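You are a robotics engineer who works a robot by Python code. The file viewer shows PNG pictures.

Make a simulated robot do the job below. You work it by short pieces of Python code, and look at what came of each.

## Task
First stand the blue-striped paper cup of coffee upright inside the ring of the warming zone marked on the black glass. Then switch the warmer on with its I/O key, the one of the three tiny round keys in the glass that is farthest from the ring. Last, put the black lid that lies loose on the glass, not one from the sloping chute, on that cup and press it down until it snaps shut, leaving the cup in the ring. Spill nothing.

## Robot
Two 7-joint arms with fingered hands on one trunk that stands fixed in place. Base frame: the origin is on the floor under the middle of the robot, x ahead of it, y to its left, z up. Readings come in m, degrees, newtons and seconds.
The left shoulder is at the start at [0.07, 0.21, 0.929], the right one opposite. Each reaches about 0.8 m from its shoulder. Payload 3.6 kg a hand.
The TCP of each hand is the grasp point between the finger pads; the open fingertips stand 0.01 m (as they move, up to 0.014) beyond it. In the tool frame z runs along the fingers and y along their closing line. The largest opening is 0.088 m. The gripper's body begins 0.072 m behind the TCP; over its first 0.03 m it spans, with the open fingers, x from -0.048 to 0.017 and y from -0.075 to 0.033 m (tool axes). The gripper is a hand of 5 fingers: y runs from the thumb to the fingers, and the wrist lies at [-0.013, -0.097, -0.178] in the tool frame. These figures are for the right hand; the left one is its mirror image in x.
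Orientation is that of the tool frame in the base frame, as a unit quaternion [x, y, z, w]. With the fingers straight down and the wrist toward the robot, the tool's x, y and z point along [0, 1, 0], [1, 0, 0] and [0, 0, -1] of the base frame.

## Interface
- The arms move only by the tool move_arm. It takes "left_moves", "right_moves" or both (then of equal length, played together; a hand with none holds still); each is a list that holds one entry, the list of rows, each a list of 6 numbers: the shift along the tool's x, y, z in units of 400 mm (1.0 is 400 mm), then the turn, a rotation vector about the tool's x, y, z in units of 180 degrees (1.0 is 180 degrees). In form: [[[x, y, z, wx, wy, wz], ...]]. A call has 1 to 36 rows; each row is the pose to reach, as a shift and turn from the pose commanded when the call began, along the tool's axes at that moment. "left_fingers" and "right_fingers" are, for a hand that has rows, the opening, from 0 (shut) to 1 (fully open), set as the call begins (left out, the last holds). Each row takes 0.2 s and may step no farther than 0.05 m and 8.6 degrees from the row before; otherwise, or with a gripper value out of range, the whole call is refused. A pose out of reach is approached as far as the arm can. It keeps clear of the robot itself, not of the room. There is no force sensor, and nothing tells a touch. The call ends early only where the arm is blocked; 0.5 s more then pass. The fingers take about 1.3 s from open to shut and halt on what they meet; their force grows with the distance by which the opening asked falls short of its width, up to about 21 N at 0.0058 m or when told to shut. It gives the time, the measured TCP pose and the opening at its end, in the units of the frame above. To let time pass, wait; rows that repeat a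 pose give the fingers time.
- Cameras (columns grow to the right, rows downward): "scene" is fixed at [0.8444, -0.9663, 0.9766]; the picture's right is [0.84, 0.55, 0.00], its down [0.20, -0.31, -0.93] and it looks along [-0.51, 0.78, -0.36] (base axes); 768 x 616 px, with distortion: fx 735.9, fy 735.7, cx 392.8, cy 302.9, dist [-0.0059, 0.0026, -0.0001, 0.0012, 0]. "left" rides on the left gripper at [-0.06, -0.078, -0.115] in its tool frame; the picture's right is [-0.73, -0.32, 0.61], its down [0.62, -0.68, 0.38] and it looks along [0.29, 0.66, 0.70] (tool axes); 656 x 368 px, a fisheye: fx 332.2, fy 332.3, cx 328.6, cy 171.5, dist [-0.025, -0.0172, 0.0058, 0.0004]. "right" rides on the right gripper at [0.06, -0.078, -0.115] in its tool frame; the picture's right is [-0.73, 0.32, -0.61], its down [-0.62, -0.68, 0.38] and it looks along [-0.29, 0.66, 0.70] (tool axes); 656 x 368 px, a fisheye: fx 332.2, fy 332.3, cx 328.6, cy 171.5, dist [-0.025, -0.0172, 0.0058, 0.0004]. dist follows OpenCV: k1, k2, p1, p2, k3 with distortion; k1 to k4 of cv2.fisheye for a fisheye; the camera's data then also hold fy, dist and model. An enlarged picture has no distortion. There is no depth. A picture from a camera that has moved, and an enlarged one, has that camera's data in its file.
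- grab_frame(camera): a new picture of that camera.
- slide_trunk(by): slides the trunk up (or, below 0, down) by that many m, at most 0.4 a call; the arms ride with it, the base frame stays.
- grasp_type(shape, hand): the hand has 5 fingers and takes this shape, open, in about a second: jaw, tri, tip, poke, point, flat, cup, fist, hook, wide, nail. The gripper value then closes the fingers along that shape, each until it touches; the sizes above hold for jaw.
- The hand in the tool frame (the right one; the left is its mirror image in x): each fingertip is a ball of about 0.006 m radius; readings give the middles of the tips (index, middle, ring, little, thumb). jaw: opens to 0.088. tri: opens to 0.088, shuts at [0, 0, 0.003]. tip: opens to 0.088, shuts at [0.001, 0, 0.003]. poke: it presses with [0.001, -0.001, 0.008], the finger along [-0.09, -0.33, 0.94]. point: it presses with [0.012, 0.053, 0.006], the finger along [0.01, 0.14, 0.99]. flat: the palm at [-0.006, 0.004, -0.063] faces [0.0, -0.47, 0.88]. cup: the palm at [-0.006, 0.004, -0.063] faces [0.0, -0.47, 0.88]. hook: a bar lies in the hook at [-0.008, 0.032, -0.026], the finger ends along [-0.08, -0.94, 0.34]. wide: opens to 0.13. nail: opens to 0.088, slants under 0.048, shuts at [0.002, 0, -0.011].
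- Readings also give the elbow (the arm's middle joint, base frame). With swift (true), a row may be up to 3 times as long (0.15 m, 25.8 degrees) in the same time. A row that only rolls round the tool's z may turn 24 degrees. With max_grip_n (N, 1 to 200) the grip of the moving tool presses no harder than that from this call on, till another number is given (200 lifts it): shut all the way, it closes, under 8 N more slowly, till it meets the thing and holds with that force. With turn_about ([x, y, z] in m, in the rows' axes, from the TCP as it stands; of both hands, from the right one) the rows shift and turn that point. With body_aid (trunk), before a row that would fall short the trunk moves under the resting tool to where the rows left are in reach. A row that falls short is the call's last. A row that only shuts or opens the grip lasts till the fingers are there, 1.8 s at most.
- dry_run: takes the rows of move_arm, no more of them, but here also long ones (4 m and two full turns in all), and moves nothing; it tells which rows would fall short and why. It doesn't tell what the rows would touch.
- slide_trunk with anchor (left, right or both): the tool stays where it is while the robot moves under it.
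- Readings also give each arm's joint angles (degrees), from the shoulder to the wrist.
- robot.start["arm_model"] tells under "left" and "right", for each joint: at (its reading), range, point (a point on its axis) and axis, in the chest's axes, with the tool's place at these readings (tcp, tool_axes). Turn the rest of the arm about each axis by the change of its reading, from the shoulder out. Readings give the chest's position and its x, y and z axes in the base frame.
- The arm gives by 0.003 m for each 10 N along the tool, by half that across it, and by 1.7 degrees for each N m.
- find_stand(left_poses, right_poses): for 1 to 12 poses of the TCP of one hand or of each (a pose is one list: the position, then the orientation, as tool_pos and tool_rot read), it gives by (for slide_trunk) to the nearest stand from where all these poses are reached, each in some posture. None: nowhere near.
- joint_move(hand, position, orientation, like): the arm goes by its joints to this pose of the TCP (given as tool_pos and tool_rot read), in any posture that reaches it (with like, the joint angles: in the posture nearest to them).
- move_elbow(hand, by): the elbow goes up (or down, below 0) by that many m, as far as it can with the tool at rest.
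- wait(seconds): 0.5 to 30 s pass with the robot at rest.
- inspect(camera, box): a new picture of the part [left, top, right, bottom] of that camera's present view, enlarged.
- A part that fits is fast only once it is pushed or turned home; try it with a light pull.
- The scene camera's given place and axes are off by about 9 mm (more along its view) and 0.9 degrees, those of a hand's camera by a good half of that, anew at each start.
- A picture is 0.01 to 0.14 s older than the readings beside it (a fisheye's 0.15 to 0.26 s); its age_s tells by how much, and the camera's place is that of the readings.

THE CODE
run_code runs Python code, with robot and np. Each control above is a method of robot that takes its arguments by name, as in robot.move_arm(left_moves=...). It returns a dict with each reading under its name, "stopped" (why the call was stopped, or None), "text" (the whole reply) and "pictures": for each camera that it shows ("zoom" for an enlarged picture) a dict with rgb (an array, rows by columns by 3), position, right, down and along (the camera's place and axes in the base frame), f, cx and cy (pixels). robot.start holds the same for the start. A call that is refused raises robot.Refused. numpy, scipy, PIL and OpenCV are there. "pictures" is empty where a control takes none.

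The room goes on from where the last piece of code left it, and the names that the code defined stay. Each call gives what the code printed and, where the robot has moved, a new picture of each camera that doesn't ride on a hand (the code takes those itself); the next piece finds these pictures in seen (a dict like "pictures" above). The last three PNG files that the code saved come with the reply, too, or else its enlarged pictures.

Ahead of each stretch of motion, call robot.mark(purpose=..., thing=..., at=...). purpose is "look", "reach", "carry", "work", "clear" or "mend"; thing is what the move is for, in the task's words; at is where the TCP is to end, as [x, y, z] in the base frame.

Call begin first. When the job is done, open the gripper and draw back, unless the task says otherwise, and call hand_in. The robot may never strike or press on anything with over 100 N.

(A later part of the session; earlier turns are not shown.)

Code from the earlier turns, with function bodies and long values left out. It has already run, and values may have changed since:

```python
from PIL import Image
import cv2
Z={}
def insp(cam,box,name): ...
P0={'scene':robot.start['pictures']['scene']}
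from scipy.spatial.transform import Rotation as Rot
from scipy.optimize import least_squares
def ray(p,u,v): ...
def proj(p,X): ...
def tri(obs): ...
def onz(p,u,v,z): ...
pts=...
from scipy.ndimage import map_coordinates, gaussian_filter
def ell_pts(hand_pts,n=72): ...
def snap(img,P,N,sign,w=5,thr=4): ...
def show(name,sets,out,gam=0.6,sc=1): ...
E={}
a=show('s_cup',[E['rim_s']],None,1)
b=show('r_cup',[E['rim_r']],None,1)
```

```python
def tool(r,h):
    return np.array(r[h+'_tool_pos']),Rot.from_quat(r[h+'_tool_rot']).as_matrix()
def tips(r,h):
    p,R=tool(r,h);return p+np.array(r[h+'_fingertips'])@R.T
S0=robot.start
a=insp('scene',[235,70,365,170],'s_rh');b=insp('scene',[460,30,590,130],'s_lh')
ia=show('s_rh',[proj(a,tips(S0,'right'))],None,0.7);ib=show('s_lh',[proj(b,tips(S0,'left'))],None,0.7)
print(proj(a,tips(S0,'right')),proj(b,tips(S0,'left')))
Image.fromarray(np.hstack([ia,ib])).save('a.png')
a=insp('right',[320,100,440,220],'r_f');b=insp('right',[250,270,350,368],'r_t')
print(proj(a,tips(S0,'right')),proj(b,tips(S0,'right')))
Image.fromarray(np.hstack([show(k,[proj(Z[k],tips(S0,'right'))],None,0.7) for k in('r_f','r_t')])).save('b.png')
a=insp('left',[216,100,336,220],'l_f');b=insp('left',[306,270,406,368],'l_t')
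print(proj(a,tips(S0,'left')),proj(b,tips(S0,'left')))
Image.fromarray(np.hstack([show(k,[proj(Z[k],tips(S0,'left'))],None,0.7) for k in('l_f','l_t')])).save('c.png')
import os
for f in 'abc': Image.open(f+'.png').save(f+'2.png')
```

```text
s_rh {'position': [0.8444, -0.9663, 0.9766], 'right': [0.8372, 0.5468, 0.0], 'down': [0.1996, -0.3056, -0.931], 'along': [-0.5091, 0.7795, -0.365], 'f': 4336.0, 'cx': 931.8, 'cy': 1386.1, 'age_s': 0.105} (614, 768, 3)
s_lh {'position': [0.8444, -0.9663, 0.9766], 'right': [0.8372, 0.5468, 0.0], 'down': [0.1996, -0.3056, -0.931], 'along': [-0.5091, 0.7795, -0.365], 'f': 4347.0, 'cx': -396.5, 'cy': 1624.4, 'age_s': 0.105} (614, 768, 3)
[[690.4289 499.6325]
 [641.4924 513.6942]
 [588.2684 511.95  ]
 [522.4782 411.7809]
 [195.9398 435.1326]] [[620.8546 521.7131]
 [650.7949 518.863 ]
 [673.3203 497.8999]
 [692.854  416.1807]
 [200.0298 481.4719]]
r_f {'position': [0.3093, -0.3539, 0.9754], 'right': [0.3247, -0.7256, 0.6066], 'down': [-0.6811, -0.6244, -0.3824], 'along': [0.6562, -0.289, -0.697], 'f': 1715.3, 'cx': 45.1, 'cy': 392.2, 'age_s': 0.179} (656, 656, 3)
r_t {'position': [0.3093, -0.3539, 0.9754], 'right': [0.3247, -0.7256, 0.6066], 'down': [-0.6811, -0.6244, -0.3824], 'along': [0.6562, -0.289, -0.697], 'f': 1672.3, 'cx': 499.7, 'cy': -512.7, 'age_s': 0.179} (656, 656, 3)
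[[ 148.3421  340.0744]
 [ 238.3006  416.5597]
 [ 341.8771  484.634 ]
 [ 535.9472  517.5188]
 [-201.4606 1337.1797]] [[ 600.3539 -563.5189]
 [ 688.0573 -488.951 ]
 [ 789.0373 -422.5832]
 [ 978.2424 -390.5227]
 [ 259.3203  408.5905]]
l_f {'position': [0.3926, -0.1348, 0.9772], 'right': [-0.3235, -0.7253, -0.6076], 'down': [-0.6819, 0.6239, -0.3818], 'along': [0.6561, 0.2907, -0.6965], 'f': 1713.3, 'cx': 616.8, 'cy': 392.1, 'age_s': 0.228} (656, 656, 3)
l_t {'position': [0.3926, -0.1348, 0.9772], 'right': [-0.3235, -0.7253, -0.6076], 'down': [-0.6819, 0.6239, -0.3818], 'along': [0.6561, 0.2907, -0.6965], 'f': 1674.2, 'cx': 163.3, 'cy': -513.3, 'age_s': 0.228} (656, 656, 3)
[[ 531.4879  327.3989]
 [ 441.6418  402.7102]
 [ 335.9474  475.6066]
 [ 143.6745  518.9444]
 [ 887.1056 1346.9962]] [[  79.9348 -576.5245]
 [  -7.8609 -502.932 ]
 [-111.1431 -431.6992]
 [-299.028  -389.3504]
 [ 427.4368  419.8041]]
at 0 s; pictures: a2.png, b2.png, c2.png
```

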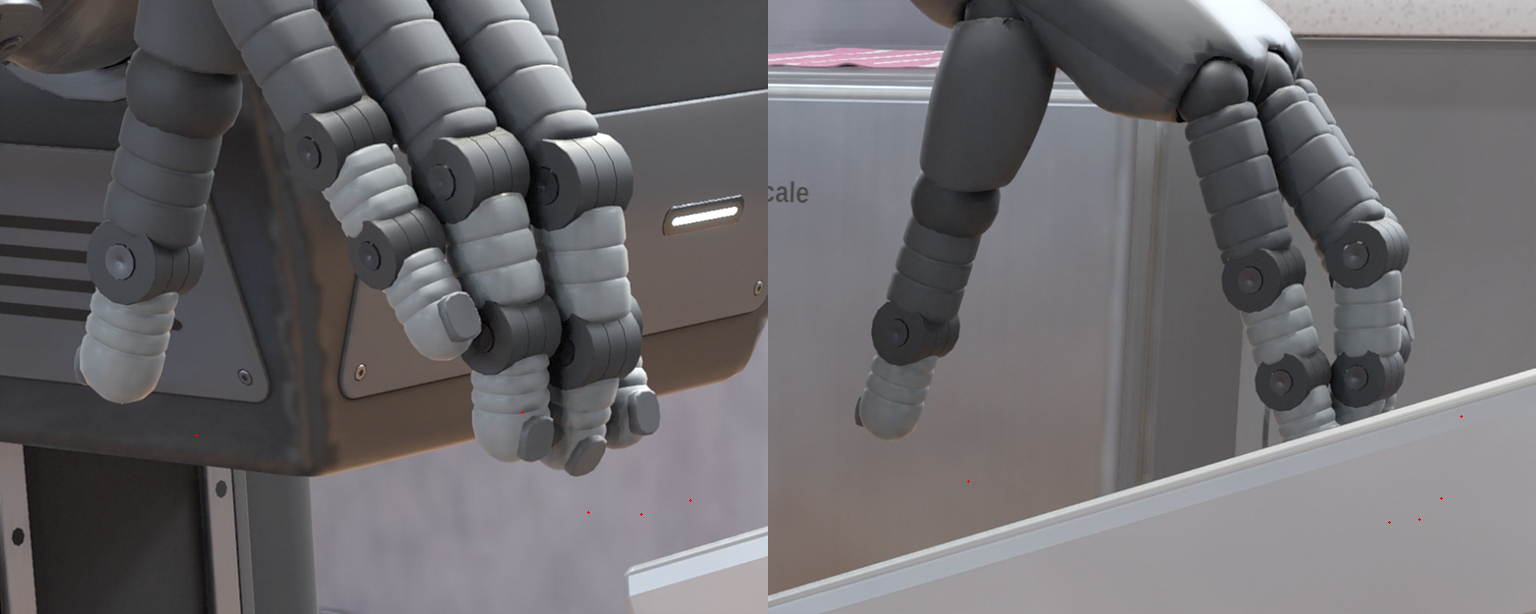

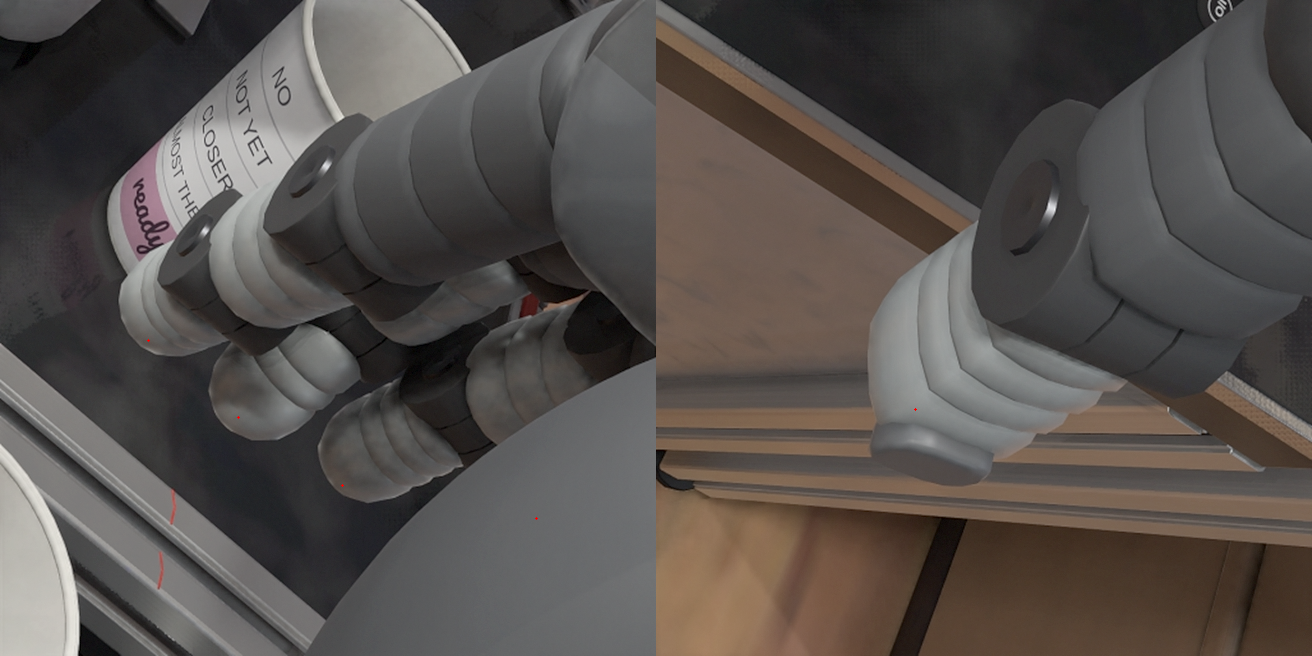

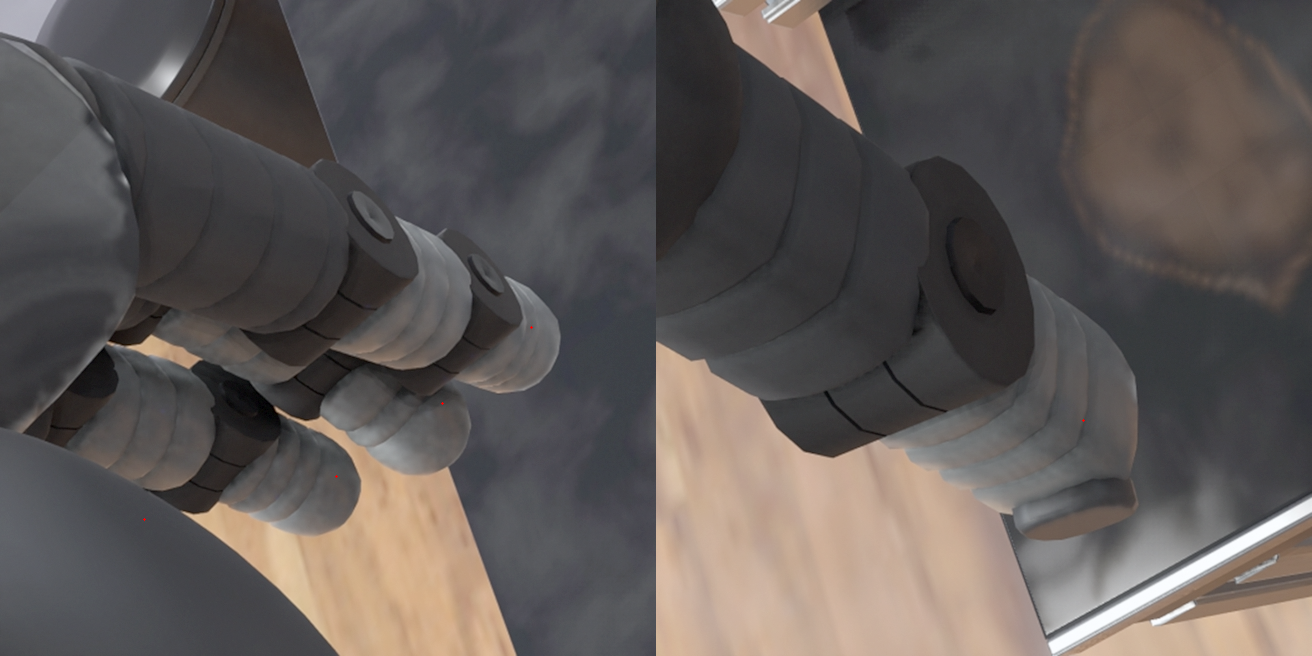

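```python
def corr(p,c):
    # c: 3 shift (cam axes, m) + 3 rotvec (cam axes, rad)
    M=np.stack([p['right'],p['down'],p['along']],1); q=dict(p)
    U,_,Vt=np.linalg.svd(M);M=U@Vt
    q['position']=np.array(p['position'])+M@c[:3]
    M2=M@Rot.from_rotvec(c[3:]).as_matrix()
    q['right'],q['down'],q['along']=M2.T
    return q
def camof(n): return 'scene' if n[0] in 'sz' else ('right' if n[0]=='r' else 'left')
def rays(p,UV):
    UV=np.atleast_2d(np.array(UV,float))
    if p.get('model'): return np.array(p['position']),np.array([ray(p,*x)[1] for x in UV])
    d=((UV[:,0]-p['cx'])/p['f'])[:,None]*p['right']+((UV[:,1]-p['cy'])/p['f'])[:,None]*p['down']+p['along']
    return np.array(p['position']),d/np.linalg.norm(d,axis=1)[:,None]
def circ_res(p,UV,c,r,tube=0):
    # angular distance (in m at the object) of rays from a level circle
    o,D=rays(p,UV);t=(c[2]-o[2])/D[:,2];X=o+D*t[:,None];v=X[:,:2]-c[:2];rr=np.linalg.norm(v,axis=1);n=np.c_[v/rr[:,None],np.zeros(len(v))]
    tg=np.c_[-n[:,1],n[:,0],n[:,2]];m=np.cross(tg,D);m/=np.linalg.norm(m,axis=1)[:,None]
    return (rr-r)*np.abs((m*n).sum(1))-tube
def pt_res(p,uv,X):
    o,D=rays(p,[uv]);d=D[0];v=X-o;e=v-d*(v@d)
    a=np.cross(d,[0,0,1.]);a/=np.linalg.norm(a);return np.array([e@a,e@np.cross(d,a)])
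E['ring_s']=np.array([(413,580),(430,535),(480,497),(600,458),(740,444),(900,458),(1000,485),(1090,525),(425,615)])/2-.25
E['base_s']=np.array([(258,521),(280,543),(320,557),(365,561),(410,556),(450,539),(472,517)])
E['base_r']=np.array([(84,360),(88,390),(103,420),(130,444),(165,456)])
E['lidtop_s']=np.array([(471,570),(490,605),(560,642),(700,662),(830,650),(905,620),(926,590),(900,545),(820,500),(700,483),(580,492),(500,528)])/2-.25
E['lidbase_s']=np.array([(431,665),(455,712),(530,752),(640,777),(740,781),(830,775)])/2-.25
E['lidbase_l']=np.array([(208,207),(222,248),(270,290),(340,307),(410,293),(465,252),(484,205)])
E['lidbase_r']=np.array([(376,430),(385,465),(420,503),(480,526),(540,524),(585,497),(606,455)])
E['lidtop_l']=np.array([(218,190),(232,235),(280,270),(340,279),(410,260),(455,215),(460,175)])
E['lidtop_r']=np.array([(396,405),(405,440),(440,475),(500,497),(555,490),(590,460),(596,430)])
gpts={k:pts[k] for k in['minus','plus','io','lineend','Etop','Ebot','Wtop']}
gpts['corner']=[('z0',477,61),('l_t',393,633)]
fpts={k:pts[k] for k in['pin','sip']}
TR,TL=tips(S0,'right'),tips(S0,'left')
tipobs=[('s_rh',(120,364),TR[4]),('s_rh',(620,411),TR[0]),('s_rh',(570,437),TR[1]),('s_rh',(508,425),TR[2]),('s_rh',(438,325),TR[3]),('s_lh',(124,408),TL[4]),
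('r_f',(170,305),TR[0]),('r_f',(260,391),TR[1]),('r_f',(368,451),TR[2]),('r_t',(295,378),TR[4]),
('l_f',(510,342),TL[0]),('l_f',(420,424),TL[1]),('l_f',(310,483),TL[2]),('l_t',(399,430),TL[4])]
class Par:
    def __init__(s,d): s.k=list(d);s.n=[np.size(d[k]) for k in s.k];s.x0=np.concatenate([np.ravel(d[k]) for k in s.k]).astype(float)
    def un(s,x):
        o={};i=0
        for k,n in zip(s.k,s.n): o[k]=x[i:i+n];i+=n
        return o
init=dict(scene=np.zeros(6),right=np.zeros(6),left=np.zeros(6),zg=.59,ring=[.52,-.16,.06],cup=[.5,-.45],rim=[.045,.13],rb=.03,lid=[.52,-.2],lidr=[.047,.04,.02],tb=0.)
for k,o in gpts.items(): init[k]=tri([(Z[n],u,v) for n,u,v in o])[0][:2]
for k,o in fpts.items(): init[k]=tri([(Z[n],u,v) for n,u,v in o])[0]
PA=Par(init)
def res0(P,det=None):
    C={}
    def cam(n):
        if n not in C: C[n]=corr(Z[n],P[camof(n)])
        return C[n]
    zg=P['zg'][0];R={}
    R['prior']=np.r_[P['scene']/np.r_[.005,.005,.008,[np.radians(.6)]*3],P['right']/np.r_[[.003]*3,[np.radians(.35)]*3],P['left']/np.r_[[.003]*3,[np.radians(.35)]*3],P['tb']/.002]
    for k,o in gpts.items(): R[k]=np.concatenate([pt_res(cam(n),(u,v),np.r_[P[k],zg]) for n,u,v in o])/(.002 if k=='corner' else .0005)
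    for k,o in fpts.items(): R[k]=np.concatenate([pt_res(cam(n),(u,v),P[k]) for n,u,v in o])/.0005
    R['tips']=np.concatenate([pt_res(cam(n),uv,X+[0,0,P['tb'][0]]) for n,uv,X in tipobs])/.001
    for k,n in [('ring_r','r_lid'),('ring_l','l_lid'),('ring_s','z0')]: R[k]=circ_res(cam(n),E[k],np.r_[P['ring'][:2],zg],P['ring'][2])/.0007
    for k,n in [('rim_s','s_cup'),('rim_r','r_cup')]: R[k]=circ_res(cam(n),E[k],np.r_[P['cup'],zg+P['rim'][1]],P['rim'][0]-.0015,.0015)/.0007
    for k,n in [('base_s','s_cup'),('base_r','r_cup')]: R[k]=circ_res(cam(n),E[k],np.r_[P['cup'],zg],P['rb'][0])/.0007
    for s,n in [('s','z0'),('l','l_lid'),('r','r_lid')]:
        R['lb'+s]=circ_res(cam(n),E['lidbase_'+s],np.r_[P['lid'],zg],P['lidr'][0])/.001
        R['lt'+s]=circ_res(cam(n),E['lidtop_'+s],np.r_[P['lid'],zg+P['lidr'][2]],P['lidr'][1])/.001
    return R
sol=least_squares(lambda x:np.concatenate(list(res0(PA.un(x)).values())),PA.x0,loss='soft_l1',x_scale=.001)
F=PA.un(sol.x);sd=PA.un(np.sqrt(np.diag(np.linalg.inv(sol.jac.T@sol.jac))))
for k in F: print(k,F[k],sd[k])
for k,v in res0(F).items(): print(k,np.round(np.median(np.abs(v)),2),np.round(np.abs(v).max(),2))
```

```text
scene [ 0.0047  0.0101 -0.0029 -0.0045  0.0084  0.0136] [0.0025 0.0024 0.0039 0.0021 0.0031 0.0023]
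right [-0.0014  0.0027 -0.0001 -0.0009 -0.0024  0.0071] [0.0012 0.001  0.0014 0.0026 0.0024 0.0023]
left [ 0.0007 -0.0011 -0.0019  0.0035  0.0082  0.0009] [0.0015 0.0012 0.0016 0.0047 0.0048 0.0033]
zg [0.5826] [0.0023]
ring [ 0.5196 -0.1699  0.0686] [0.0011 0.0011 0.0003]
cup [ 0.5024 -0.4594] [0.001  0.0008]
rim [0.0439 0.1129] [0.0002 0.0006]
rb [0.0312] [0.0004]
lid [ 0.5195 -0.2097] [0.001 0.001]
lidr [0.0468 0.0399 0.0187] [0.0004 0.0003 0.0005]
tb [0.0008] [0.0017]
minus [ 0.5302 -0.5494] [0.0014 0.0013]
plus [ 0.5294 -0.5764] [0.0015 0.0014]
io [ 0.5301 -0.6043] [0.0015 0.0015]
lineend [ 0.5524 -0.6123] [0.0016 0.0016]
Etop [ 0.4718 -0.0875] [0.0011 0.0014]
Ebot [ 0.4716 -0.0797] [0.0011 0.0014]
Wtop [ 0.5688 -0.0876] [0.0013 0.0015]
corner [0.4464 0.0948] [0.0021 0.0031]
pin [ 0.5188 -0.2395  0.5995] [0.0012 0.001  0.0026]
sip [ 0.5195 -0.1728  0.602 ] [0.001  0.0011 0.0023]
prior 0.48 2.02
minus 0.26 0.5
plus 0.02 0.02
io 0.1 0.19
lineend 0.31 0.35
Etop 0.42 2.76
Ebot 0.8 1.42
Wtop 0.37 0.85
corner 0.24 0.27
pin 0.25 0.35
sip 0.25 0.72
tips 0.36 1.36
ring_r 0.32 3.43
ring_l 0.24 2.85
ring_s 0.17 0.55
rim_s 0.12 0.86
rim_r 0.1 1.44
base_s 0.41 0.62
base_r 0.12 0.78
lbs 0.28 0.82
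lts 0.34 0.94
lbl 0.41 1.53
ltl 0.35 0.79
lbr 0.64 2.6
ltr 0.29 1.18
at 0 s; pictures: none, as the robot has not moved
```

```python
CC={k:F[k].copy() for k in('scene','right','left')}
def cz(n): return corr(Z[n],CC[camof(n)])
insp('right',[420,0,640,200],'r_chute')
insp('right',[220,0,440,130],'r_mach')
insp('right',[340,230,540,368],'r_side')
for k in('r_chute','r_mach','r_side'): show(k,[],k+'.png',0.7)
```

```text
r_chute {'position': [0.3093, -0.3539, 0.9754], 'right': [0.3247, -0.7256, 0.6066], 'down': [-0.6811, -0.6244, -0.3824], 'along': [0.6562, -0.289, -0.697], 'f': 287.9, 'cx': 38.5, 'cy': 617.2, 'age_s': 0.179} (656, 656, 3)
r_mach {'position': [0.3093, -0.3539, 0.9754], 'right': [0.3247, -0.7256, 0.6066], 'down': [-0.6811, -0.6244, -0.3824], 'along': [0.6562, -0.289, -0.697], 'f': 849.7, 'cx': 323.3, 'cy': 637.1, 'age_s': 0.179} (656, 656, 3)
r_side {'position': [0.3093, -0.3539, 0.9754], 'right': [0.3247, -0.7256, 0.6066], 'down': [-0.6811, -0.6244, -0.3824], 'along': [0.6562, -0.289, -0.697], 'f': 748.7, 'cx': -26.3, 'cy': -55.9, 'age_s': 0.179} (656, 656, 3)
at 0 s; pictures: r_chute.png, r_mach.png, r_side.png
```

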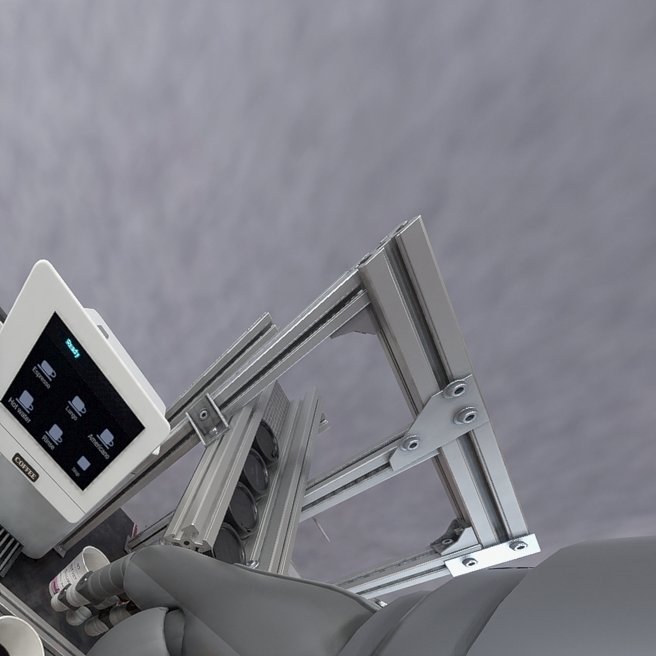

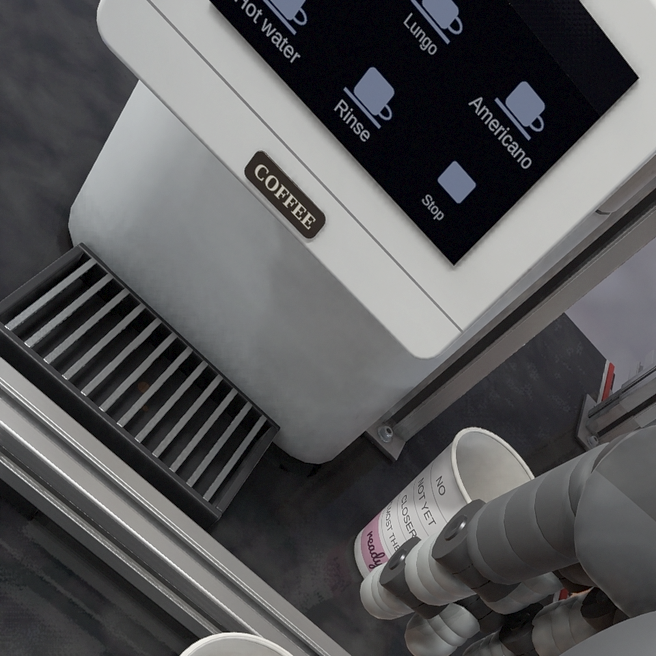

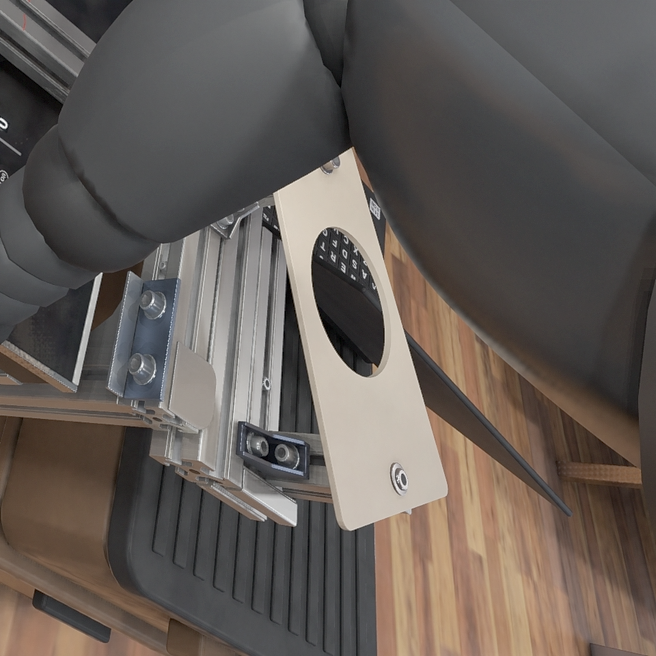

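```python
insp('scene',[540,150,768,340],'s_mach')
insp('scene',[0,330,380,616],'s_side')
insp('left',[290,0,656,290],'l_rail')
for k in('s_mach','s_side','l_rail'): show(k,[],k+'.png',0.7)
```

```text
s_mach {'position': [0.8444, -0.9663, 0.9766], 'right': [0.8372, 0.5468, 0.0], 'down': [0.1996, -0.3056, -0.931], 'along': [-0.5091, 0.7795, -0.365], 'f': 2378.3, 'cx': -459.8, 'cy': 494.2, 'age_s': 0.105} (614, 768, 3)
s_side {'position': [0.8444, -0.9663, 0.9766], 'right': [0.8372, 0.5468, 0.0], 'down': [0.1996, -0.3056, -0.931], 'along': [-0.5091, 0.7795, -0.365], 'f': 1480.0, 'cx': 793.7, 'cy': -23.2, 'age_s': 0.105} (614, 768, 3)
l_rail {'position': [0.3926, -0.1348, 0.9772], 'right': [-0.3235, -0.7253, -0.6076], 'down': [-0.6819, 0.6239, -0.3818], 'along': [0.6561, 0.2907, -0.6965], 'f': 233.7, 'cx': 154.7, 'cy': 501.0, 'age_s': 0.228} (656, 656, 3)
at 0 s; pictures: s_mach.png, s_side.png, l_rail.png
```

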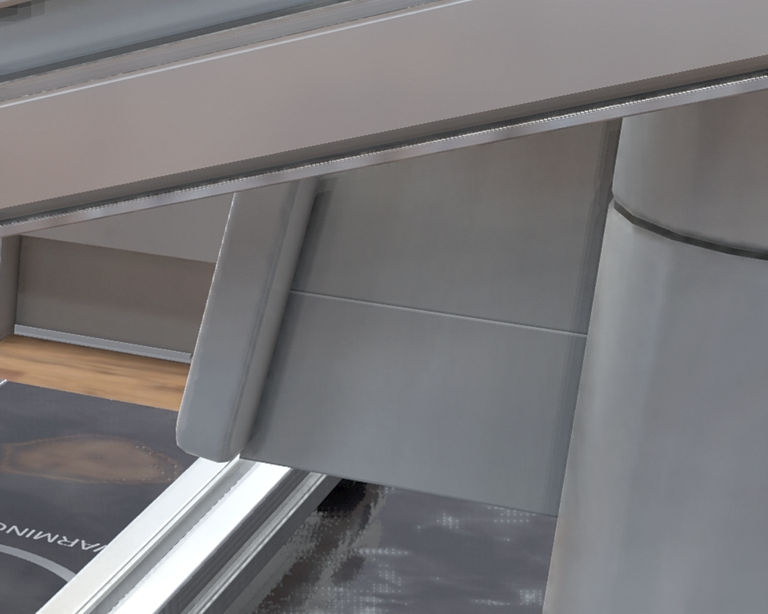

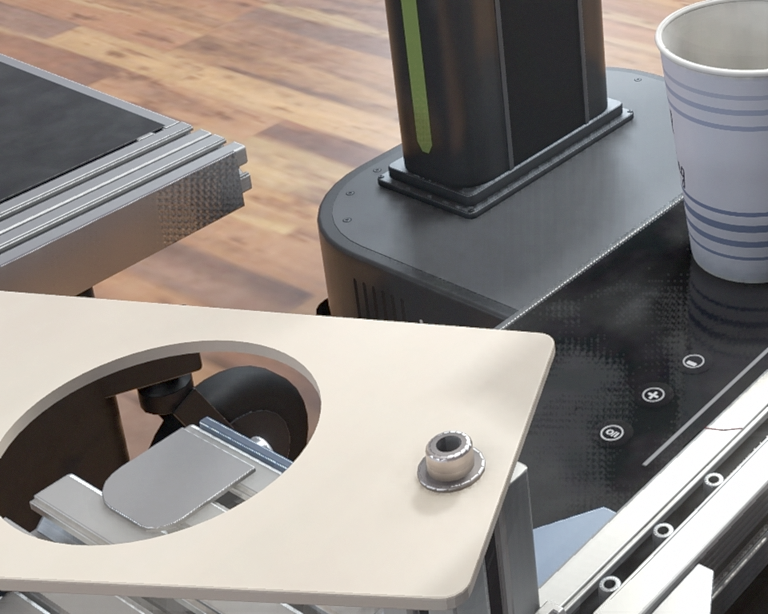

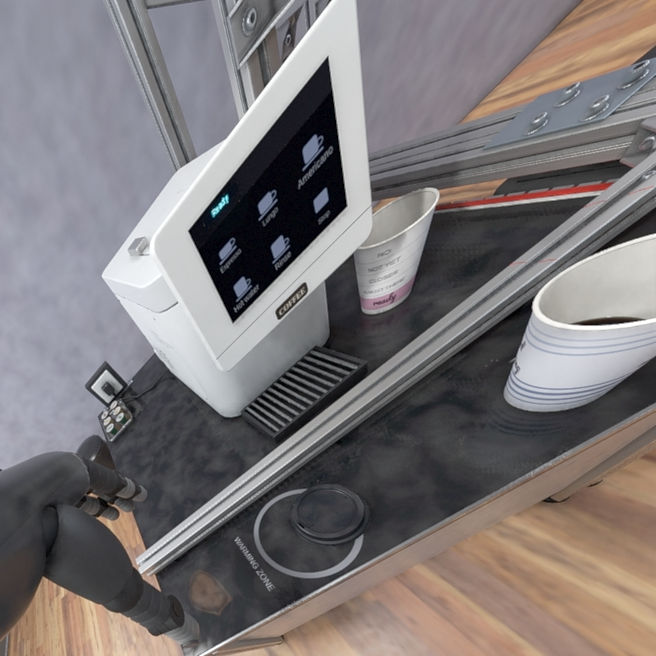

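```python
Z['s_full']=P0['scene'];Z['r_full']=P0['right'];Z['l_full']=P0['left']
def T(*o): return tri([(cz(n),u,v) for n,u,v in o])
print('panel low right',T(('s_mach',183,450),('r_mach',422,357),('l_rail',371,230)))
print('panel low left',T(('r_mach',100,30),('l_rail',224,368)))
print('panel top left',T(('r_chute',42,260),('l_rail',157,250)))
print('screen ll',T(('r_chute',82,492),('l_rail',347,207)))
print('screen tl',T(('r_chute',56,311),('l_rail',188,229)))
print('screen tr',T(('r_chute',145,426),('l_rail',329,57)))
print('plate bolt',T(('s_side',449,442),('r_side',333,163)))
print('plate corner',T(('s_side',552,336),('r_side',277,190)))
# rail near top edge: intersect planes
def plane(n,a,b):
    o,D=rays(cz(n),[a,b]);m=np.cross(D[0],D[1]);m/=np.linalg.norm(m);return m,m@o
def line(p1,p2,ys):
    for y in ys:
        A=np.array([p1[0],p2[0],[0,1,0]]);print('  ',np.linalg.solve(A,[p1[1],p2[1],y]))
print('rail near top edge')
line(plane('z0',(186,614),(679,142)),plane('r_lid',(212,0),(656,366)),[-.6,-.4,-.2,0])
line(plane('z0',(186,614),(679,142)),plane('r_lid',(225,0),(656,350)),[-.6,-.4,-.2,0])
print('glass front edge',[onz(cz('z0'),u,v,.5826) for u,v in[(65,358),(477,61)]],onz(cz('r_side'),78,388,.5826),onz(cz('r_side'),101,275,.5826))
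# chute: epipolar search
for nm,(u,v) in dict(tip_top=(48,375),tip_bot=(85,478),ext_top=(359,145),ext_bot=(430,398)).items():
    o,d=ray(cz('s_chute'),u,v)
    print(nm)
    for t in np.arange(.2,.6,.05): print('   ',o+t*d,proj(cz('r_full'),o+t*d)[0]*2)
```

```text
panel low right (array([ 0.691 , -0.4274,  0.7639]), [0.0014, 0.0022, 0.0025])
panel low left (array([ 0.694 , -0.2289,  0.7642]), [0.0027, 0.0027])
panel top left (array([ 0.71  , -0.228 ,  0.9138]), [0.0029, 0.0029])
screen ll (array([ 0.6927, -0.4044,  0.8047]), [0.0007, 0.0007])
screen tl (array([ 0.709 , -0.261 ,  0.9015]), [0.0001, 0.0001])
screen tr (array([ 0.7036, -0.402 ,  0.9021]), [0.0005, 0.0005])
plate bolt (array([ 0.6072, -0.7565,  0.7165]), [0.0012, 0.0012])
plate corner (array([ 0.5755, -0.7041,  0.706 ]), [0.0162, 0.0162])
rail near top edge
   [ 0.5896 -0.6     0.6206]
   [ 0.5905 -0.4     0.6221]
   [ 0.5914 -0.2     0.6236]
   [0.5922 0.     0.6251]
   [ 0.5968 -0.6     0.6301]
   [ 0.596  -0.4     0.6295]
   [ 0.5952 -0.2     0.6288]
   [0.5945 0.     0.6281]
glass front edge [array([ 0.4438, -0.2802,  0.5826]), array([0.4454, 0.096 , 0.5826])] [ 0.4432 -0.7051  0.5826] [ 0.5145 -0.704   0.5826]
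tip_top
    [ 0.716  -0.8337  0.9114] [1163.956   389.4668]
    [ 0.6821 -0.7999  0.8972] [1146.5631  402.3348]
    [ 0.6481 -0.766   0.883 ] [1125.962   417.1327]
    [ 0.6142 -0.7322  0.8688] [1101.2823  434.2627]
    [ 0.5802 -0.6983  0.8546] [1071.3607  454.2134]
    [ 0.5463 -0.6645  0.8404] [1034.642   477.5584]
    [ 0.5123 -0.6307  0.8262] [989.0715 504.9244]
    [ 0.4783 -0.5968  0.812 ] [932.0264 536.8848]
tip_bot
    [ 0.7198 -0.834   0.9024] [1155.092   390.3173]
    [ 0.6868 -0.8003  0.8859] [1134.698   403.2951]
    [ 0.6538 -0.7665  0.8695] [1110.6934  418.0895]
    [ 0.6208 -0.7328  0.853 ] [1082.1773  435.0274]
    [ 0.5878 -0.699   0.8365] [1047.9924  454.479 ]
    [ 0.5548 -0.6653  0.8201] [1006.6729  476.8346]
    [ 0.5218 -0.6315  0.8036] [956.4213 502.4456]
    [ 0.4887 -0.5978  0.7872] [895.177  531.5014]
ext_top
    [ 0.735  -0.8113  0.9301] [1170.3776  350.6684]
    [ 0.7058 -0.7718  0.9206] [1155.3365  350.3274]
    [ 0.6766 -0.7324  0.9111] [1137.5037  349.9254]
    [ 0.6474 -0.693   0.9015] [1116.0696  349.4456]
    [ 0.6181 -0.6535  0.892 ] [1089.904   348.8644]
    [ 0.5889 -0.6141  0.8825] [1057.4     348.1492]
    [ 0.5597 -0.5746  0.8729] [1016.2385  347.2539]
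    [ 0.5305 -0.5352  0.8634] [963.0482 346.1131]
ext_bot
    [ 0.743  -0.8125  0.9078] [1148.8531  354.9249]
    [ 0.7158 -0.7734  0.8927] [1126.4578  356.0135]
    [ 0.6886 -0.7343  0.8776] [1100.2184  357.2443]
    [ 0.6613 -0.6951  0.8625] [1069.1962  358.6396]
    [ 0.6341 -0.656   0.8474] [1032.1903  360.2234]
    [ 0.6069 -0.6169  0.8323] [987.6855 362.0177]
    [ 0.5797 -0.5777  0.8172] [933.8311 364.0366]
    [ 0.5525 -0.5386  0.8021] [868.5171 366.2741]
at 0 s; pictures: none, as the robot has not moved
```

```python
from scipy.spatial.transform import Slerp
from scipy.interpolate import CubicSpline, PchipInterpolator
ZG=.5826
def Rdown(yaw):  # fingers straight down, tool y at this heading
    a=np.radians(yaw);y=np.array([np.cos(a),np.sin(a),0]);z=np.array([0,0,-1.]);return np.stack([np.cross(y,z),y,z],1)
def Rside(yaw,pitch=0): # right hand, index on top
    a=np.radians(yaw);t=np.radians(pitch);z=np.array([np.cos(a)*np.cos(t),np.sin(a)*np.cos(t),-np.sin(t)]);y=np.array([np.sin(a),-np.cos(a),0]);return np.stack([np.cross(y,z),y,z],1)
CMD={h:tool(S0,h) for h in('left','right')}
def q(R): return Rot.from_matrix(R).as_quat().tolist()
def rel(h,poses,frm=None):
    p0,R0=frm or CMD[h]
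    return [np.r_[R0.T@(p-p0)/.4,Rot.from_matrix(R0.T@R).as_rotvec()/np.pi].tolist() for p,R in poses]
def path(h,way,v=.035,w=7.,n=None,frm=None,ease=True):
    # smooth path through waypoints, eased at both ends
    W=[frm or CMD[h]]+[(np.array(p,float),R) for p,R in way]
    P=np.array([p for p,_ in W]);Rs=Rot.from_matrix([R for _,R in W])
    seg=[max(np.linalg.norm(P[i+1]-P[i])/v,np.degrees((Rs[i].inv()*Rs[i+1]).magnitude())/w,1e-3) for i in range(len(W)-1)]
    s=np.r_[0,np.cumsum(seg)];f=PchipInterpolator(s,P);sl=Slerp(s,Rs)
    n=n or int(np.ceil(s[-1]))+(2 if ease else 0)
    while True:
        wt=np.ones(n)
        if ease and n>2:
            wt[0]=wt[-1]=.35
            if n>4: wt[1]=wt[-2]=.75
        t=np.clip(np.cumsum(wt)/wt.sum()*s[-1],0,s[-1]);out=[(f(x),sl(x).as_matrix()) for x in t]
        al=[W[0]]+out
        if all(np.linalg.norm(a[0]-b[0])<.049 and np.degrees(Rot.from_matrix(a[1].T@b[1]).magnitude())<8.5 for a,b in zip(al,al[1:])): return out
        n+=1
LOG=[]
def rep(r,h):
    p,R=tool(r,h);print(h,'t',r['clock'],'stopped',r['stopped'],'pos',p,'err',(p-CMD[h][0]),'rot err',np.degrees(Rot.from_matrix(R@CMD[h][1].T).as_rotvec()).round(2),'w',r[h+'_grip_width'],'q',r[h+'_joint angles'],'elbow',r[h+'_elbow'],'chest',r['chest position'])
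def go(h,poses,fingers=None,**k):
    global last
    a={h+'_moves':[rel(h,poses)]}
    if fingers is not None: a[h+'_fingers']=fingers
    r=robot.move_arm(**a,**k);CMD[h]=poses[-1];last=r;LOG.append(r);rep(r,h)
    if r['stopped']: print(r['text'])
    return r
def dry(h,poses):
    print(robot.dry_run(**{h+'_moves':[rel(h,poses)]})['text'])
LID=np.array([.5195,-.2097]);CUP=np.array([.5024,-.4594]);RING=np.array([.5196,-.1699])
RL=Rdown(-78)
pl=np.r_[LID,ZG+.016]-RL@[.004,0,0]
dry('left',path('left',[(pl+[0,0,.07],RL),(pl,RL),(pl+[0,.03,.06],RL),([.49,.02,.77],RL),(np.r_[RING,.72],RL)],v=.045,w=8))
RR=Rside(20)
dry('right',path('right',[([.39,-.50,.67],RR),(np.r_[CUP,.66],RR),(np.r_[RING,.67],Rside(25))],v=.045,w=8))
print('plate',[onz(cz('s_side'),u,v,.707) for u,v in[(552,336),(0,292),(460,597)]],[onz(cz('r_side'),u,v,.707) for u,v in[(277,190),(342,528),(447,495)]])
print(robot.find_stand(left_poses=[list(pl)+q(RL),[*RING,.71]+q(RL)],right_poses=[[*CUP,.66]+q(RR),[*RING,.66]+q(RR),[.53,-.604,.59]+q(Rdown(0))])['text'])
```

```text
every row is in reach
left fingertips at the last pose, as now bent (base frame): [[0.524, -0.217, 0.719], [0.538, -0.215, 0.718], [0.552, -0.212, 0.721], [0.564, -0.208, 0.737], [0.508, -0.119, 0.719]]
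every row is in reach
right fingertips at the last pose, as now bent (base frame): [[0.542, -0.213, 0.676], [0.543, -0.213, 0.662], [0.54, -0.215, 0.648], [0.525, -0.22, 0.635], [0.499, -0.123, 0.671]]
plate [array([ 0.5908, -0.6968,  0.707 ]), array([ 0.4274, -0.7703,  0.707 ]), array([ 0.6406, -0.7863,  0.707 ])] [array([ 0.5637, -0.7153,  0.707 ]), array([ 0.4128, -0.7827,  0.707 ]), array([ 0.4639, -0.8881,  0.707 ])]
by: -0.1
at 0 s; pictures: scene
```

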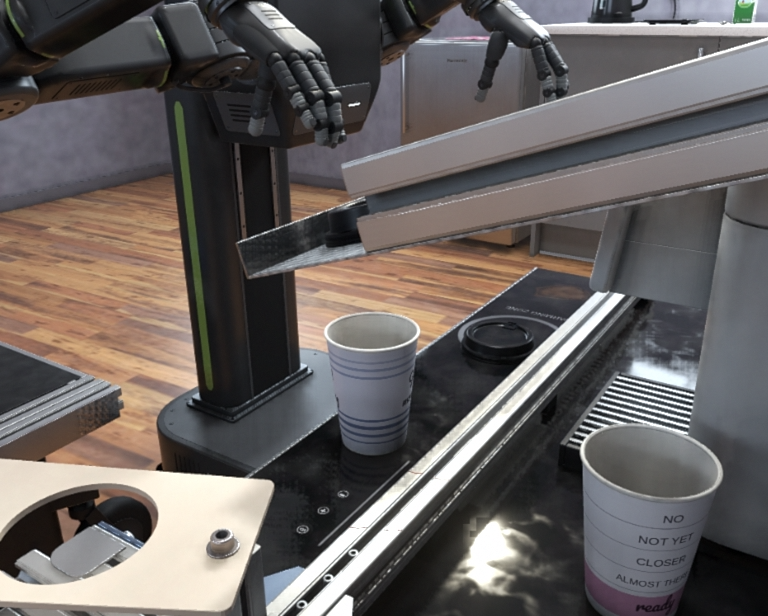

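```python
for uv in[(245,148),(190,124),(0,55)]:
    print(uv)
    for z in(.4,.5,.6,.65,.7,.75,.8):
        X=onz(cz('s_side'),*uv,z);print('   ',X,proj(cz('r_full'),X)[0]*2,proj(cz('l_full'),X)[0]*2)
AM=S0['arm_model']
def fk(h,qq,chest=np.array(S0['chest position'])):
    m=AM[h];R=np.eye(3);t=np.zeros(3);pts=[]
    for i in range(7):
        a=np.array(m['axis'][i]);a/=np.linalg.norm(a);p=np.array(m['point'][i]);pts.append(R@p+t+chest)
        Ri=Rot.from_rotvec(a*np.radians(qq[i]-m['at'][i])).as_matrix();t=t+R@(p-Ri@p);R=R@Ri
    return R@np.array(m['tcp'])+t+chest,R@np.array(m['tool_axes']).T,np.array(pts)
def ik(h,p,R,q0,dz=0):
    rg=np.array(AM[h]['range']);ch=np.array(S0['chest position'])+[0,0,dz];q0=np.clip(q0,rg[:,0]+.01,rg[:,1]-.01)
    def f(x):
        a,B,_=fk(h,x,ch);return np.r_[(a-p)*1000,np.degrees(Rot.from_matrix(B@R.T).as_rotvec())*3,(x-q0)*.02]
    s=least_squares(f,q0,bounds=(rg[:,0],rg[:,1]));return s.x,np.linalg.norm(s.fun[:6]),fk(h,s.x,ch)[2]
def sim(h,poses,q0,dz=0,every=3):
    qq=np.array(q0,float)
    for i,(p,R) in enumerate(poses):
        qq,e,pt=ik(h,p,R,qq,dz)
        if i%every==0 or i==len(poses)-1: print(i,p.round(3),qq.round(0),round(e,1),'elb',pt[3].round(3),'wr',pt[5].round(3))
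    return qq
for dz in(0,-.1):
    print('dz',dz)
    sim('left',path('left',[(pl+[0,0,.07],RL),(pl,RL)]),S0['left_joint angles'],dz,5)
    sim('right',path('right',[([.39,-.50,.67],RR),(np.r_[CUP,.66],RR),(np.r_[RING,.67],Rside(25))]),S0['right_joint angles'],dz,4)
for yaw in(-30,-15,0,15,30,45):
    print(yaw,robot.find_stand(right_poses=[[.53,-.604,.59]+q(Rdown(yaw))])['text'])
```

```text
(245, 148)
    [-0.0993 -0.3119  0.4   ] [ 23.2822 934.3472] [1433.9053  886.2133]
    [ 0.0681 -0.4276  0.5   ] [190.6687 934.9097] [1535.4937  663.8682]
    [ 0.2355 -0.5432  0.6   ] [465.6067 882.6573] [1579.7001  338.3267]
    [ 0.3192 -0.601   0.65  ] [638.3017 815.0871] [1556.6963  157.8835]
    [ 0.4029 -0.6589  0.7   ] [804.7363 723.8053] [1502.6723  -10.478 ]
    [ 0.4866 -0.7167  0.75  ] [941.5447 627.1495] [1428.0731 -152.6265]
    [ 0.5703 -0.7745  0.8   ] [1042.7539  540.2657] [1345.7726 -263.9951]
(190, 124)
    [-0.1741 -0.3082  0.4   ] [  3.7854 981.7142] [1445.6403  939.6977]
    [ 0.0065 -0.4245  0.5   ] [165.4954 985.0295] [1554.9975  724.5355]
    [ 0.187  -0.5408  0.6   ] [434.155 941.002] [1613.4369  394.2081]
    [ 0.2773 -0.5989  0.65  ] [611.0003 874.2114] [1595.2286  202.9723]
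    [ 0.3676 -0.6571  0.7   ] [787.6377 775.5211] [1540.6964   20.549 ]
    [ 0.4578 -0.7152  0.75  ] [934.5821 665.6011] [1460.3859 -134.7273]
    [ 0.5481 -0.7734  0.8   ] [1041.8255  565.3209] [1369.6347 -255.5662]
(0, 55)
    [-0.4459 -0.3113  0.4   ] [ -39.3338 1141.7063] [1494.034  1102.4475]
    [-0.2175 -0.427   0.5   ] [ 110.8178 1142.6936] [1619.968   914.9994]
    [ 0.0109 -0.5428  0.6   ] [ 352.9544 1115.2446] [1721.4047  588.996 ]
    [ 0.1251 -0.6007  0.65  ] [ 525.4112 1063.9036] [1725.495   372.1243]
    [ 0.2392 -0.6585  0.7   ] [722.1532 962.5288] [1677.954   144.8359]
    [ 0.3534 -0.7164  0.75  ] [903.745  817.3672] [1582.8668  -60.0291]
    [ 0.4676 -0.7743  0.8   ] [1036.4872  667.105 ] [1462.1593 -219.9162]
dz 0
0 [ 0.471 -0.082  0.862] [ 120.    7. -100.  101.   81.  -80.   93.] 0.0 elb [0.34  0.222 1.078] wr [ 0.375 -0.066  1.04 ]
5 [ 0.499 -0.163  0.813] [ 109.    0. -100.   86.   78.  -60.   61.] 0.0 elb [0.362 0.184 1.023] wr [ 0.425 -0.1    0.991]
10 [ 0.514 -0.207  0.713] [ 91.  -5. -99.  68.  88. -46.  10.] 0.0 elb [0.373 0.154 0.928] wr [ 0.485 -0.113  0.891]
15 [ 0.516 -0.211  0.599] [ 74. -11. -97.  51.  94. -42. -22.] 0.0 elb [0.354 0.126 0.846] wr [ 0.508 -0.113  0.776]
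0 [ 0.387 -0.421  0.853] [-62.  76.  87. 125.  85. -78.  23.] 0.0 elb [ 0.032 -0.515  0.909] wr [ 0.287 -0.437  1.029]
4 [ 0.388 -0.465  0.789] [-62.  60.  73. 122.  85. -52.  24.] 0.0 elb [-0.039 -0.49   0.861] wr [ 0.246 -0.504  0.928]
8 [ 0.388 -0.49   0.734] [-54.  48.  56. 116.  90. -31.  23.] 0.0 elb [-0.073 -0.453  0.806] wr [ 0.209 -0.529  0.822]
12 [ 0.389 -0.499  0.694] [-42.  33.  44. 112.  98. -19.  18.] 0.0 elb [-0.078 -0.394  0.732] wr [ 0.189 -0.513  0.727]
16 [ 0.39 -0.5   0.67] [-30.  15.  41. 109. 106. -14.  14.] 0.0 elb [-0.054 -0.309  0.666] wr [ 0.19  -0.47   0.657]
20 [ 0.504 -0.452  0.66 ] [ -8.   9.  32. 101.  67. -16.  36.] 0.0 elb [ 0.053 -0.273  0.629] wr [ 0.304 -0.422  0.647]
24 [ 0.516 -0.344  0.661] [ -7.  -8.  28. 110.  52. -19.  36.] 0.0 elb [ 0.06  -0.181  0.623] wr [ 0.315 -0.323  0.649]
28 [ 0.52  -0.187  0.669] [-13. -23.   9. 115.  16.  -9.  54.] 0.1 elb [ 0.036 -0.095  0.646] wr [ 0.317 -0.174  0.656]
29 [ 0.52 -0.17  0.67] [-14. -23.   6. 115.  -1.  -8.  70.] 0.1 elb [ 0.032 -0.093  0.647] wr [ 0.317 -0.157  0.657]
dz -0.1
0 [ 0.471 -0.082  0.862] [132.   6. -98.  90.  95. -81.  81.] 0.0 elb [0.302 0.217 1.031] wr [ 0.375 -0.066  1.04 ]
5 [ 0.499 -0.163  0.813] [119.  -0. -96.  79.  92. -65.  51.] 0.0 elb [0.339 0.18  0.976] wr [ 0.425 -0.1    0.991]
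10 [ 0.514 -0.207  0.713] [100.  -5. -93.  67.  96. -54.   8.] 0.0 elb [0.368 0.155 0.883] wr [ 0.485 -0.113  0.891]
15 [ 0.516 -0.211  0.599] [ 86.  -7. -95.  60.  97. -48. -14.] 0.0 elb [0.37  0.143 0.805] wr [ 0.508 -0.113  0.776]
0 [ 0.387 -0.421  0.853] [-66.  80. 105. 119.  94. -81.  21.] 28.0 elb [ 0.045 -0.517  0.827] wr [ 0.269 -0.449  1.002]
4 [ 0.388 -0.465  0.789] [-66.  67.  93. 118.  94. -65.  28.] 0.0 elb [-0.014 -0.504  0.794] wr [ 0.246 -0.504  0.928]
8 [ 0.388 -0.49   0.734] [-62.  53.  76. 120.  92. -39.  35.] 0.0 elb [-0.069 -0.473  0.749] wr [ 0.209 -0.529  0.822]
12 [ 0.389 -0.499  0.694] [-54.  42.  58. 122.  81. -19.  52.] 0.0 elb [-0.091 -0.435  0.694] wr [ 0.189 -0.513  0.727]
16 [ 0.39 -0.5   0.67] [-32.  20.  48. 124.  59. -21.  70.] 0.0 elb [-0.06  -0.338  0.581] wr [ 0.19  -0.47   0.657]
20 [ 0.504 -0.452  0.66 ] [ -5.  13.  34. 116.  36. -30.  72.] 0.0 elb [ 0.066 -0.295  0.534] wr [ 0.304 -0.422  0.647]
24 [ 0.516 -0.344  0.661] [ -3.  -3.  26. 126.  21. -33.  71.] 0.0 elb [ 0.078 -0.206  0.522] wr [ 0.315 -0.323  0.649]
28 [ 0.52  -0.187  0.669] [ -8. -23.   4. 130.  -8. -29.  75.] 0.0 elb [ 0.059 -0.093  0.545] wr [ 0.317 -0.174  0.656]
29 [ 0.52 -0.17  0.67] [ -9. -23.   1. 130. -15. -28.  81.] 0.0 elb [ 0.055 -0.091  0.546] wr [ 0.317 -0.157  0.657]
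-30 by: -0.1
-15 by: -0.1
0 by: -0.1
15 by: -0.2
30 by: None
45 by: None
at 0 s; pictures: scene
```

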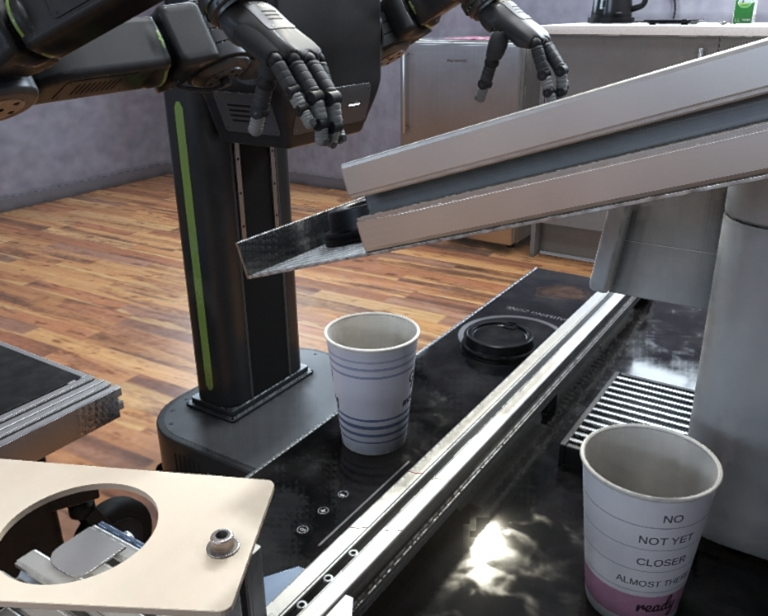

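```python
robot.mark(purpose='reach',thing='black lid on the glass',at=pl.tolist())
r=robot.grasp_type(shape='wide',hand='left');print(r['left_fingertips'],r['left_grip_width'])
r=go('left',path('left',[(pl+[0,0.01,.11],RL),(pl+[0,0,.05],RL)]),fingers=.8)
print(r['left_fingertips']);print(r['pictures'].keys())
def grab(cam,name):
    r=robot.grab_frame(camera=cam);Z[name]=r['pictures'][cam];return Z[name]
grab('left','l_h1');show('l_h1',[proj(cz('l_h1'),tips(last,'left'))],'a.png',.7,2);
```

```text
[[-0.0048, 0.069, -0.01], [0.0081, 0.0688, -0.0091], [0.0233, 0.0679, -0.0105], [0.0369, 0.062, -0.0274], [0.0011, -0.0699, -0.0118]] 0.1268
left t 5.2 stopped None pos [ 0.5158 -0.2116  0.6468] err [ 0.0002 -0.0011 -0.0018] rot err [-0.01  0.11  0.17] w 0.104 q [79.9, -7.5, -94.6, 58.3, 92.6, -45.8, -15.7] elbow [0.3635, 0.1415, 0.8688] chest [0.0017, -0.0027, 0.926]
[[-0.0042, 0.0587, -0.0017], [0.0088, 0.0575, -0.0012], [0.0224, 0.0577, -0.005], [0.0359, 0.057, -0.022], [0.0005, -0.058, -0.0035]]
dict_keys([])
at 5 s; pictures: scene, a.png
```

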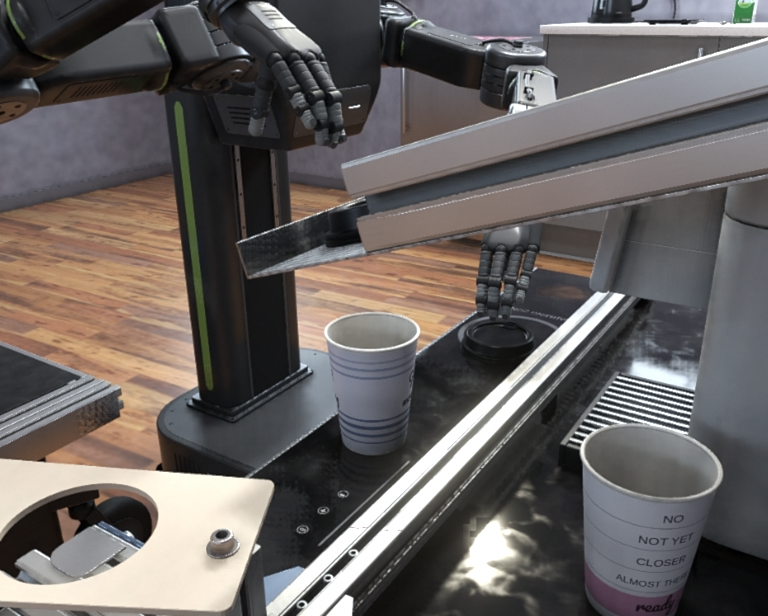

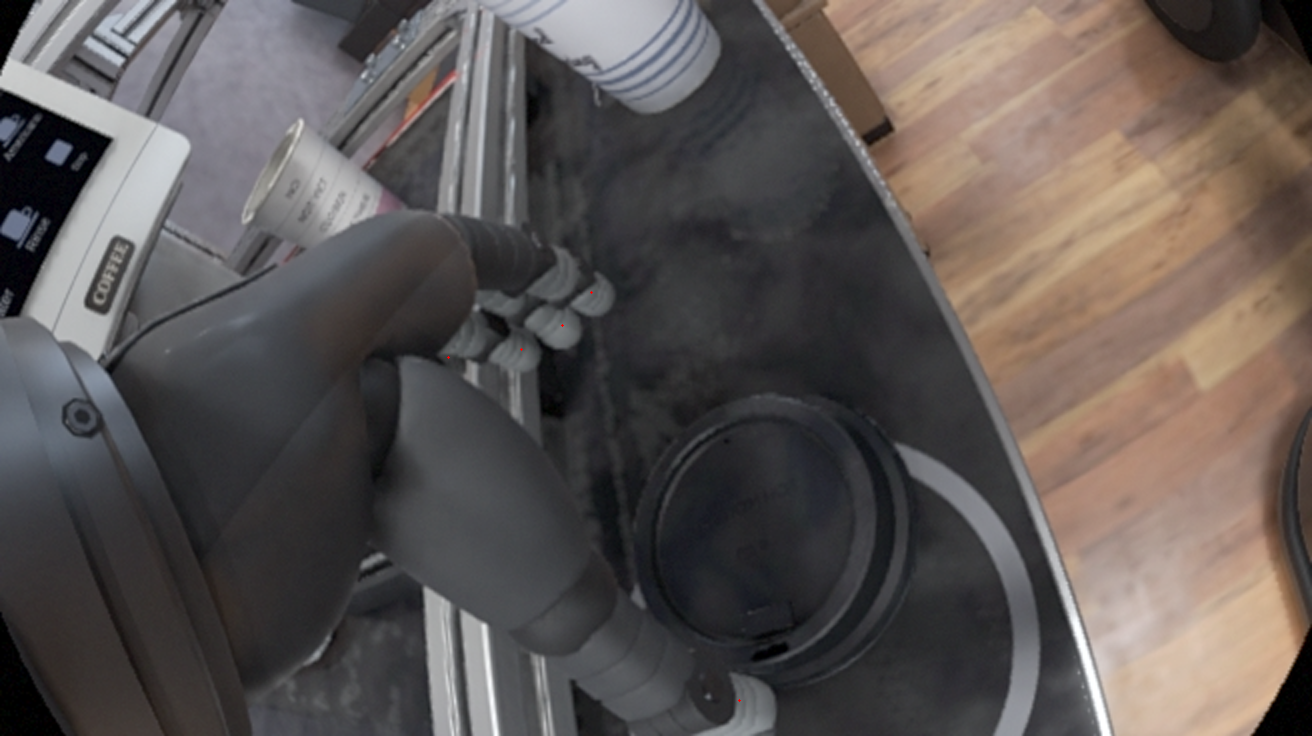

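```python
def circ(c,r,z,n=60):
    t=np.linspace(0,2*np.pi,n,endpoint=False);return np.c_[c[0]+r*np.cos(t),c[1]+r*np.sin(t),np.full(n,z)]
H1=last
insp('left',[300,180,490,368],'l_lid1');insp('scene',[440,250,570,380],'s_lid1')
def ov(n): 
    p=cz(n);return [proj(p,circ(LID,.0468,ZG)),proj(p,circ(LID,.0399,ZG+.0187)),proj(p,circ(RING,.0686,ZG)),proj(p,tips(last,'left')),proj(p,[F['pin'],F['sip']])]
show('l_lid1',ov('l_lid1'),'a.png',.5,2);show('s_lid1',ov('s_lid1'),'b.png',.55,2);
```

```text
l_lid1 {'position': [0.4416, -0.1464, 0.7612], 'right': [-0.7799, 0.1653, -0.6037], 'down': [0.4669, 0.796, -0.3853], 'along': [0.4167, -0.5823, -0.6979], 'f': 885.6, 'cx': 93.2, 'cy': -22.7, 'age_s': 0.229} (656, 656, 3)
s_lid1 {'position': [0.8444, -0.9663, 0.9766], 'right': [0.8372, 0.5468, 0.0], 'down': [0.1996, -0.3056, -0.931], 'along': [-0.5091, 0.7795, -0.365], 'f': 3477.6, 'cx': -146.3, 'cy': 250.0, 'age_s': 0.105} (614, 768, 3)
at 5 s; pictures: s_lid1.png, a.png, b.png
```

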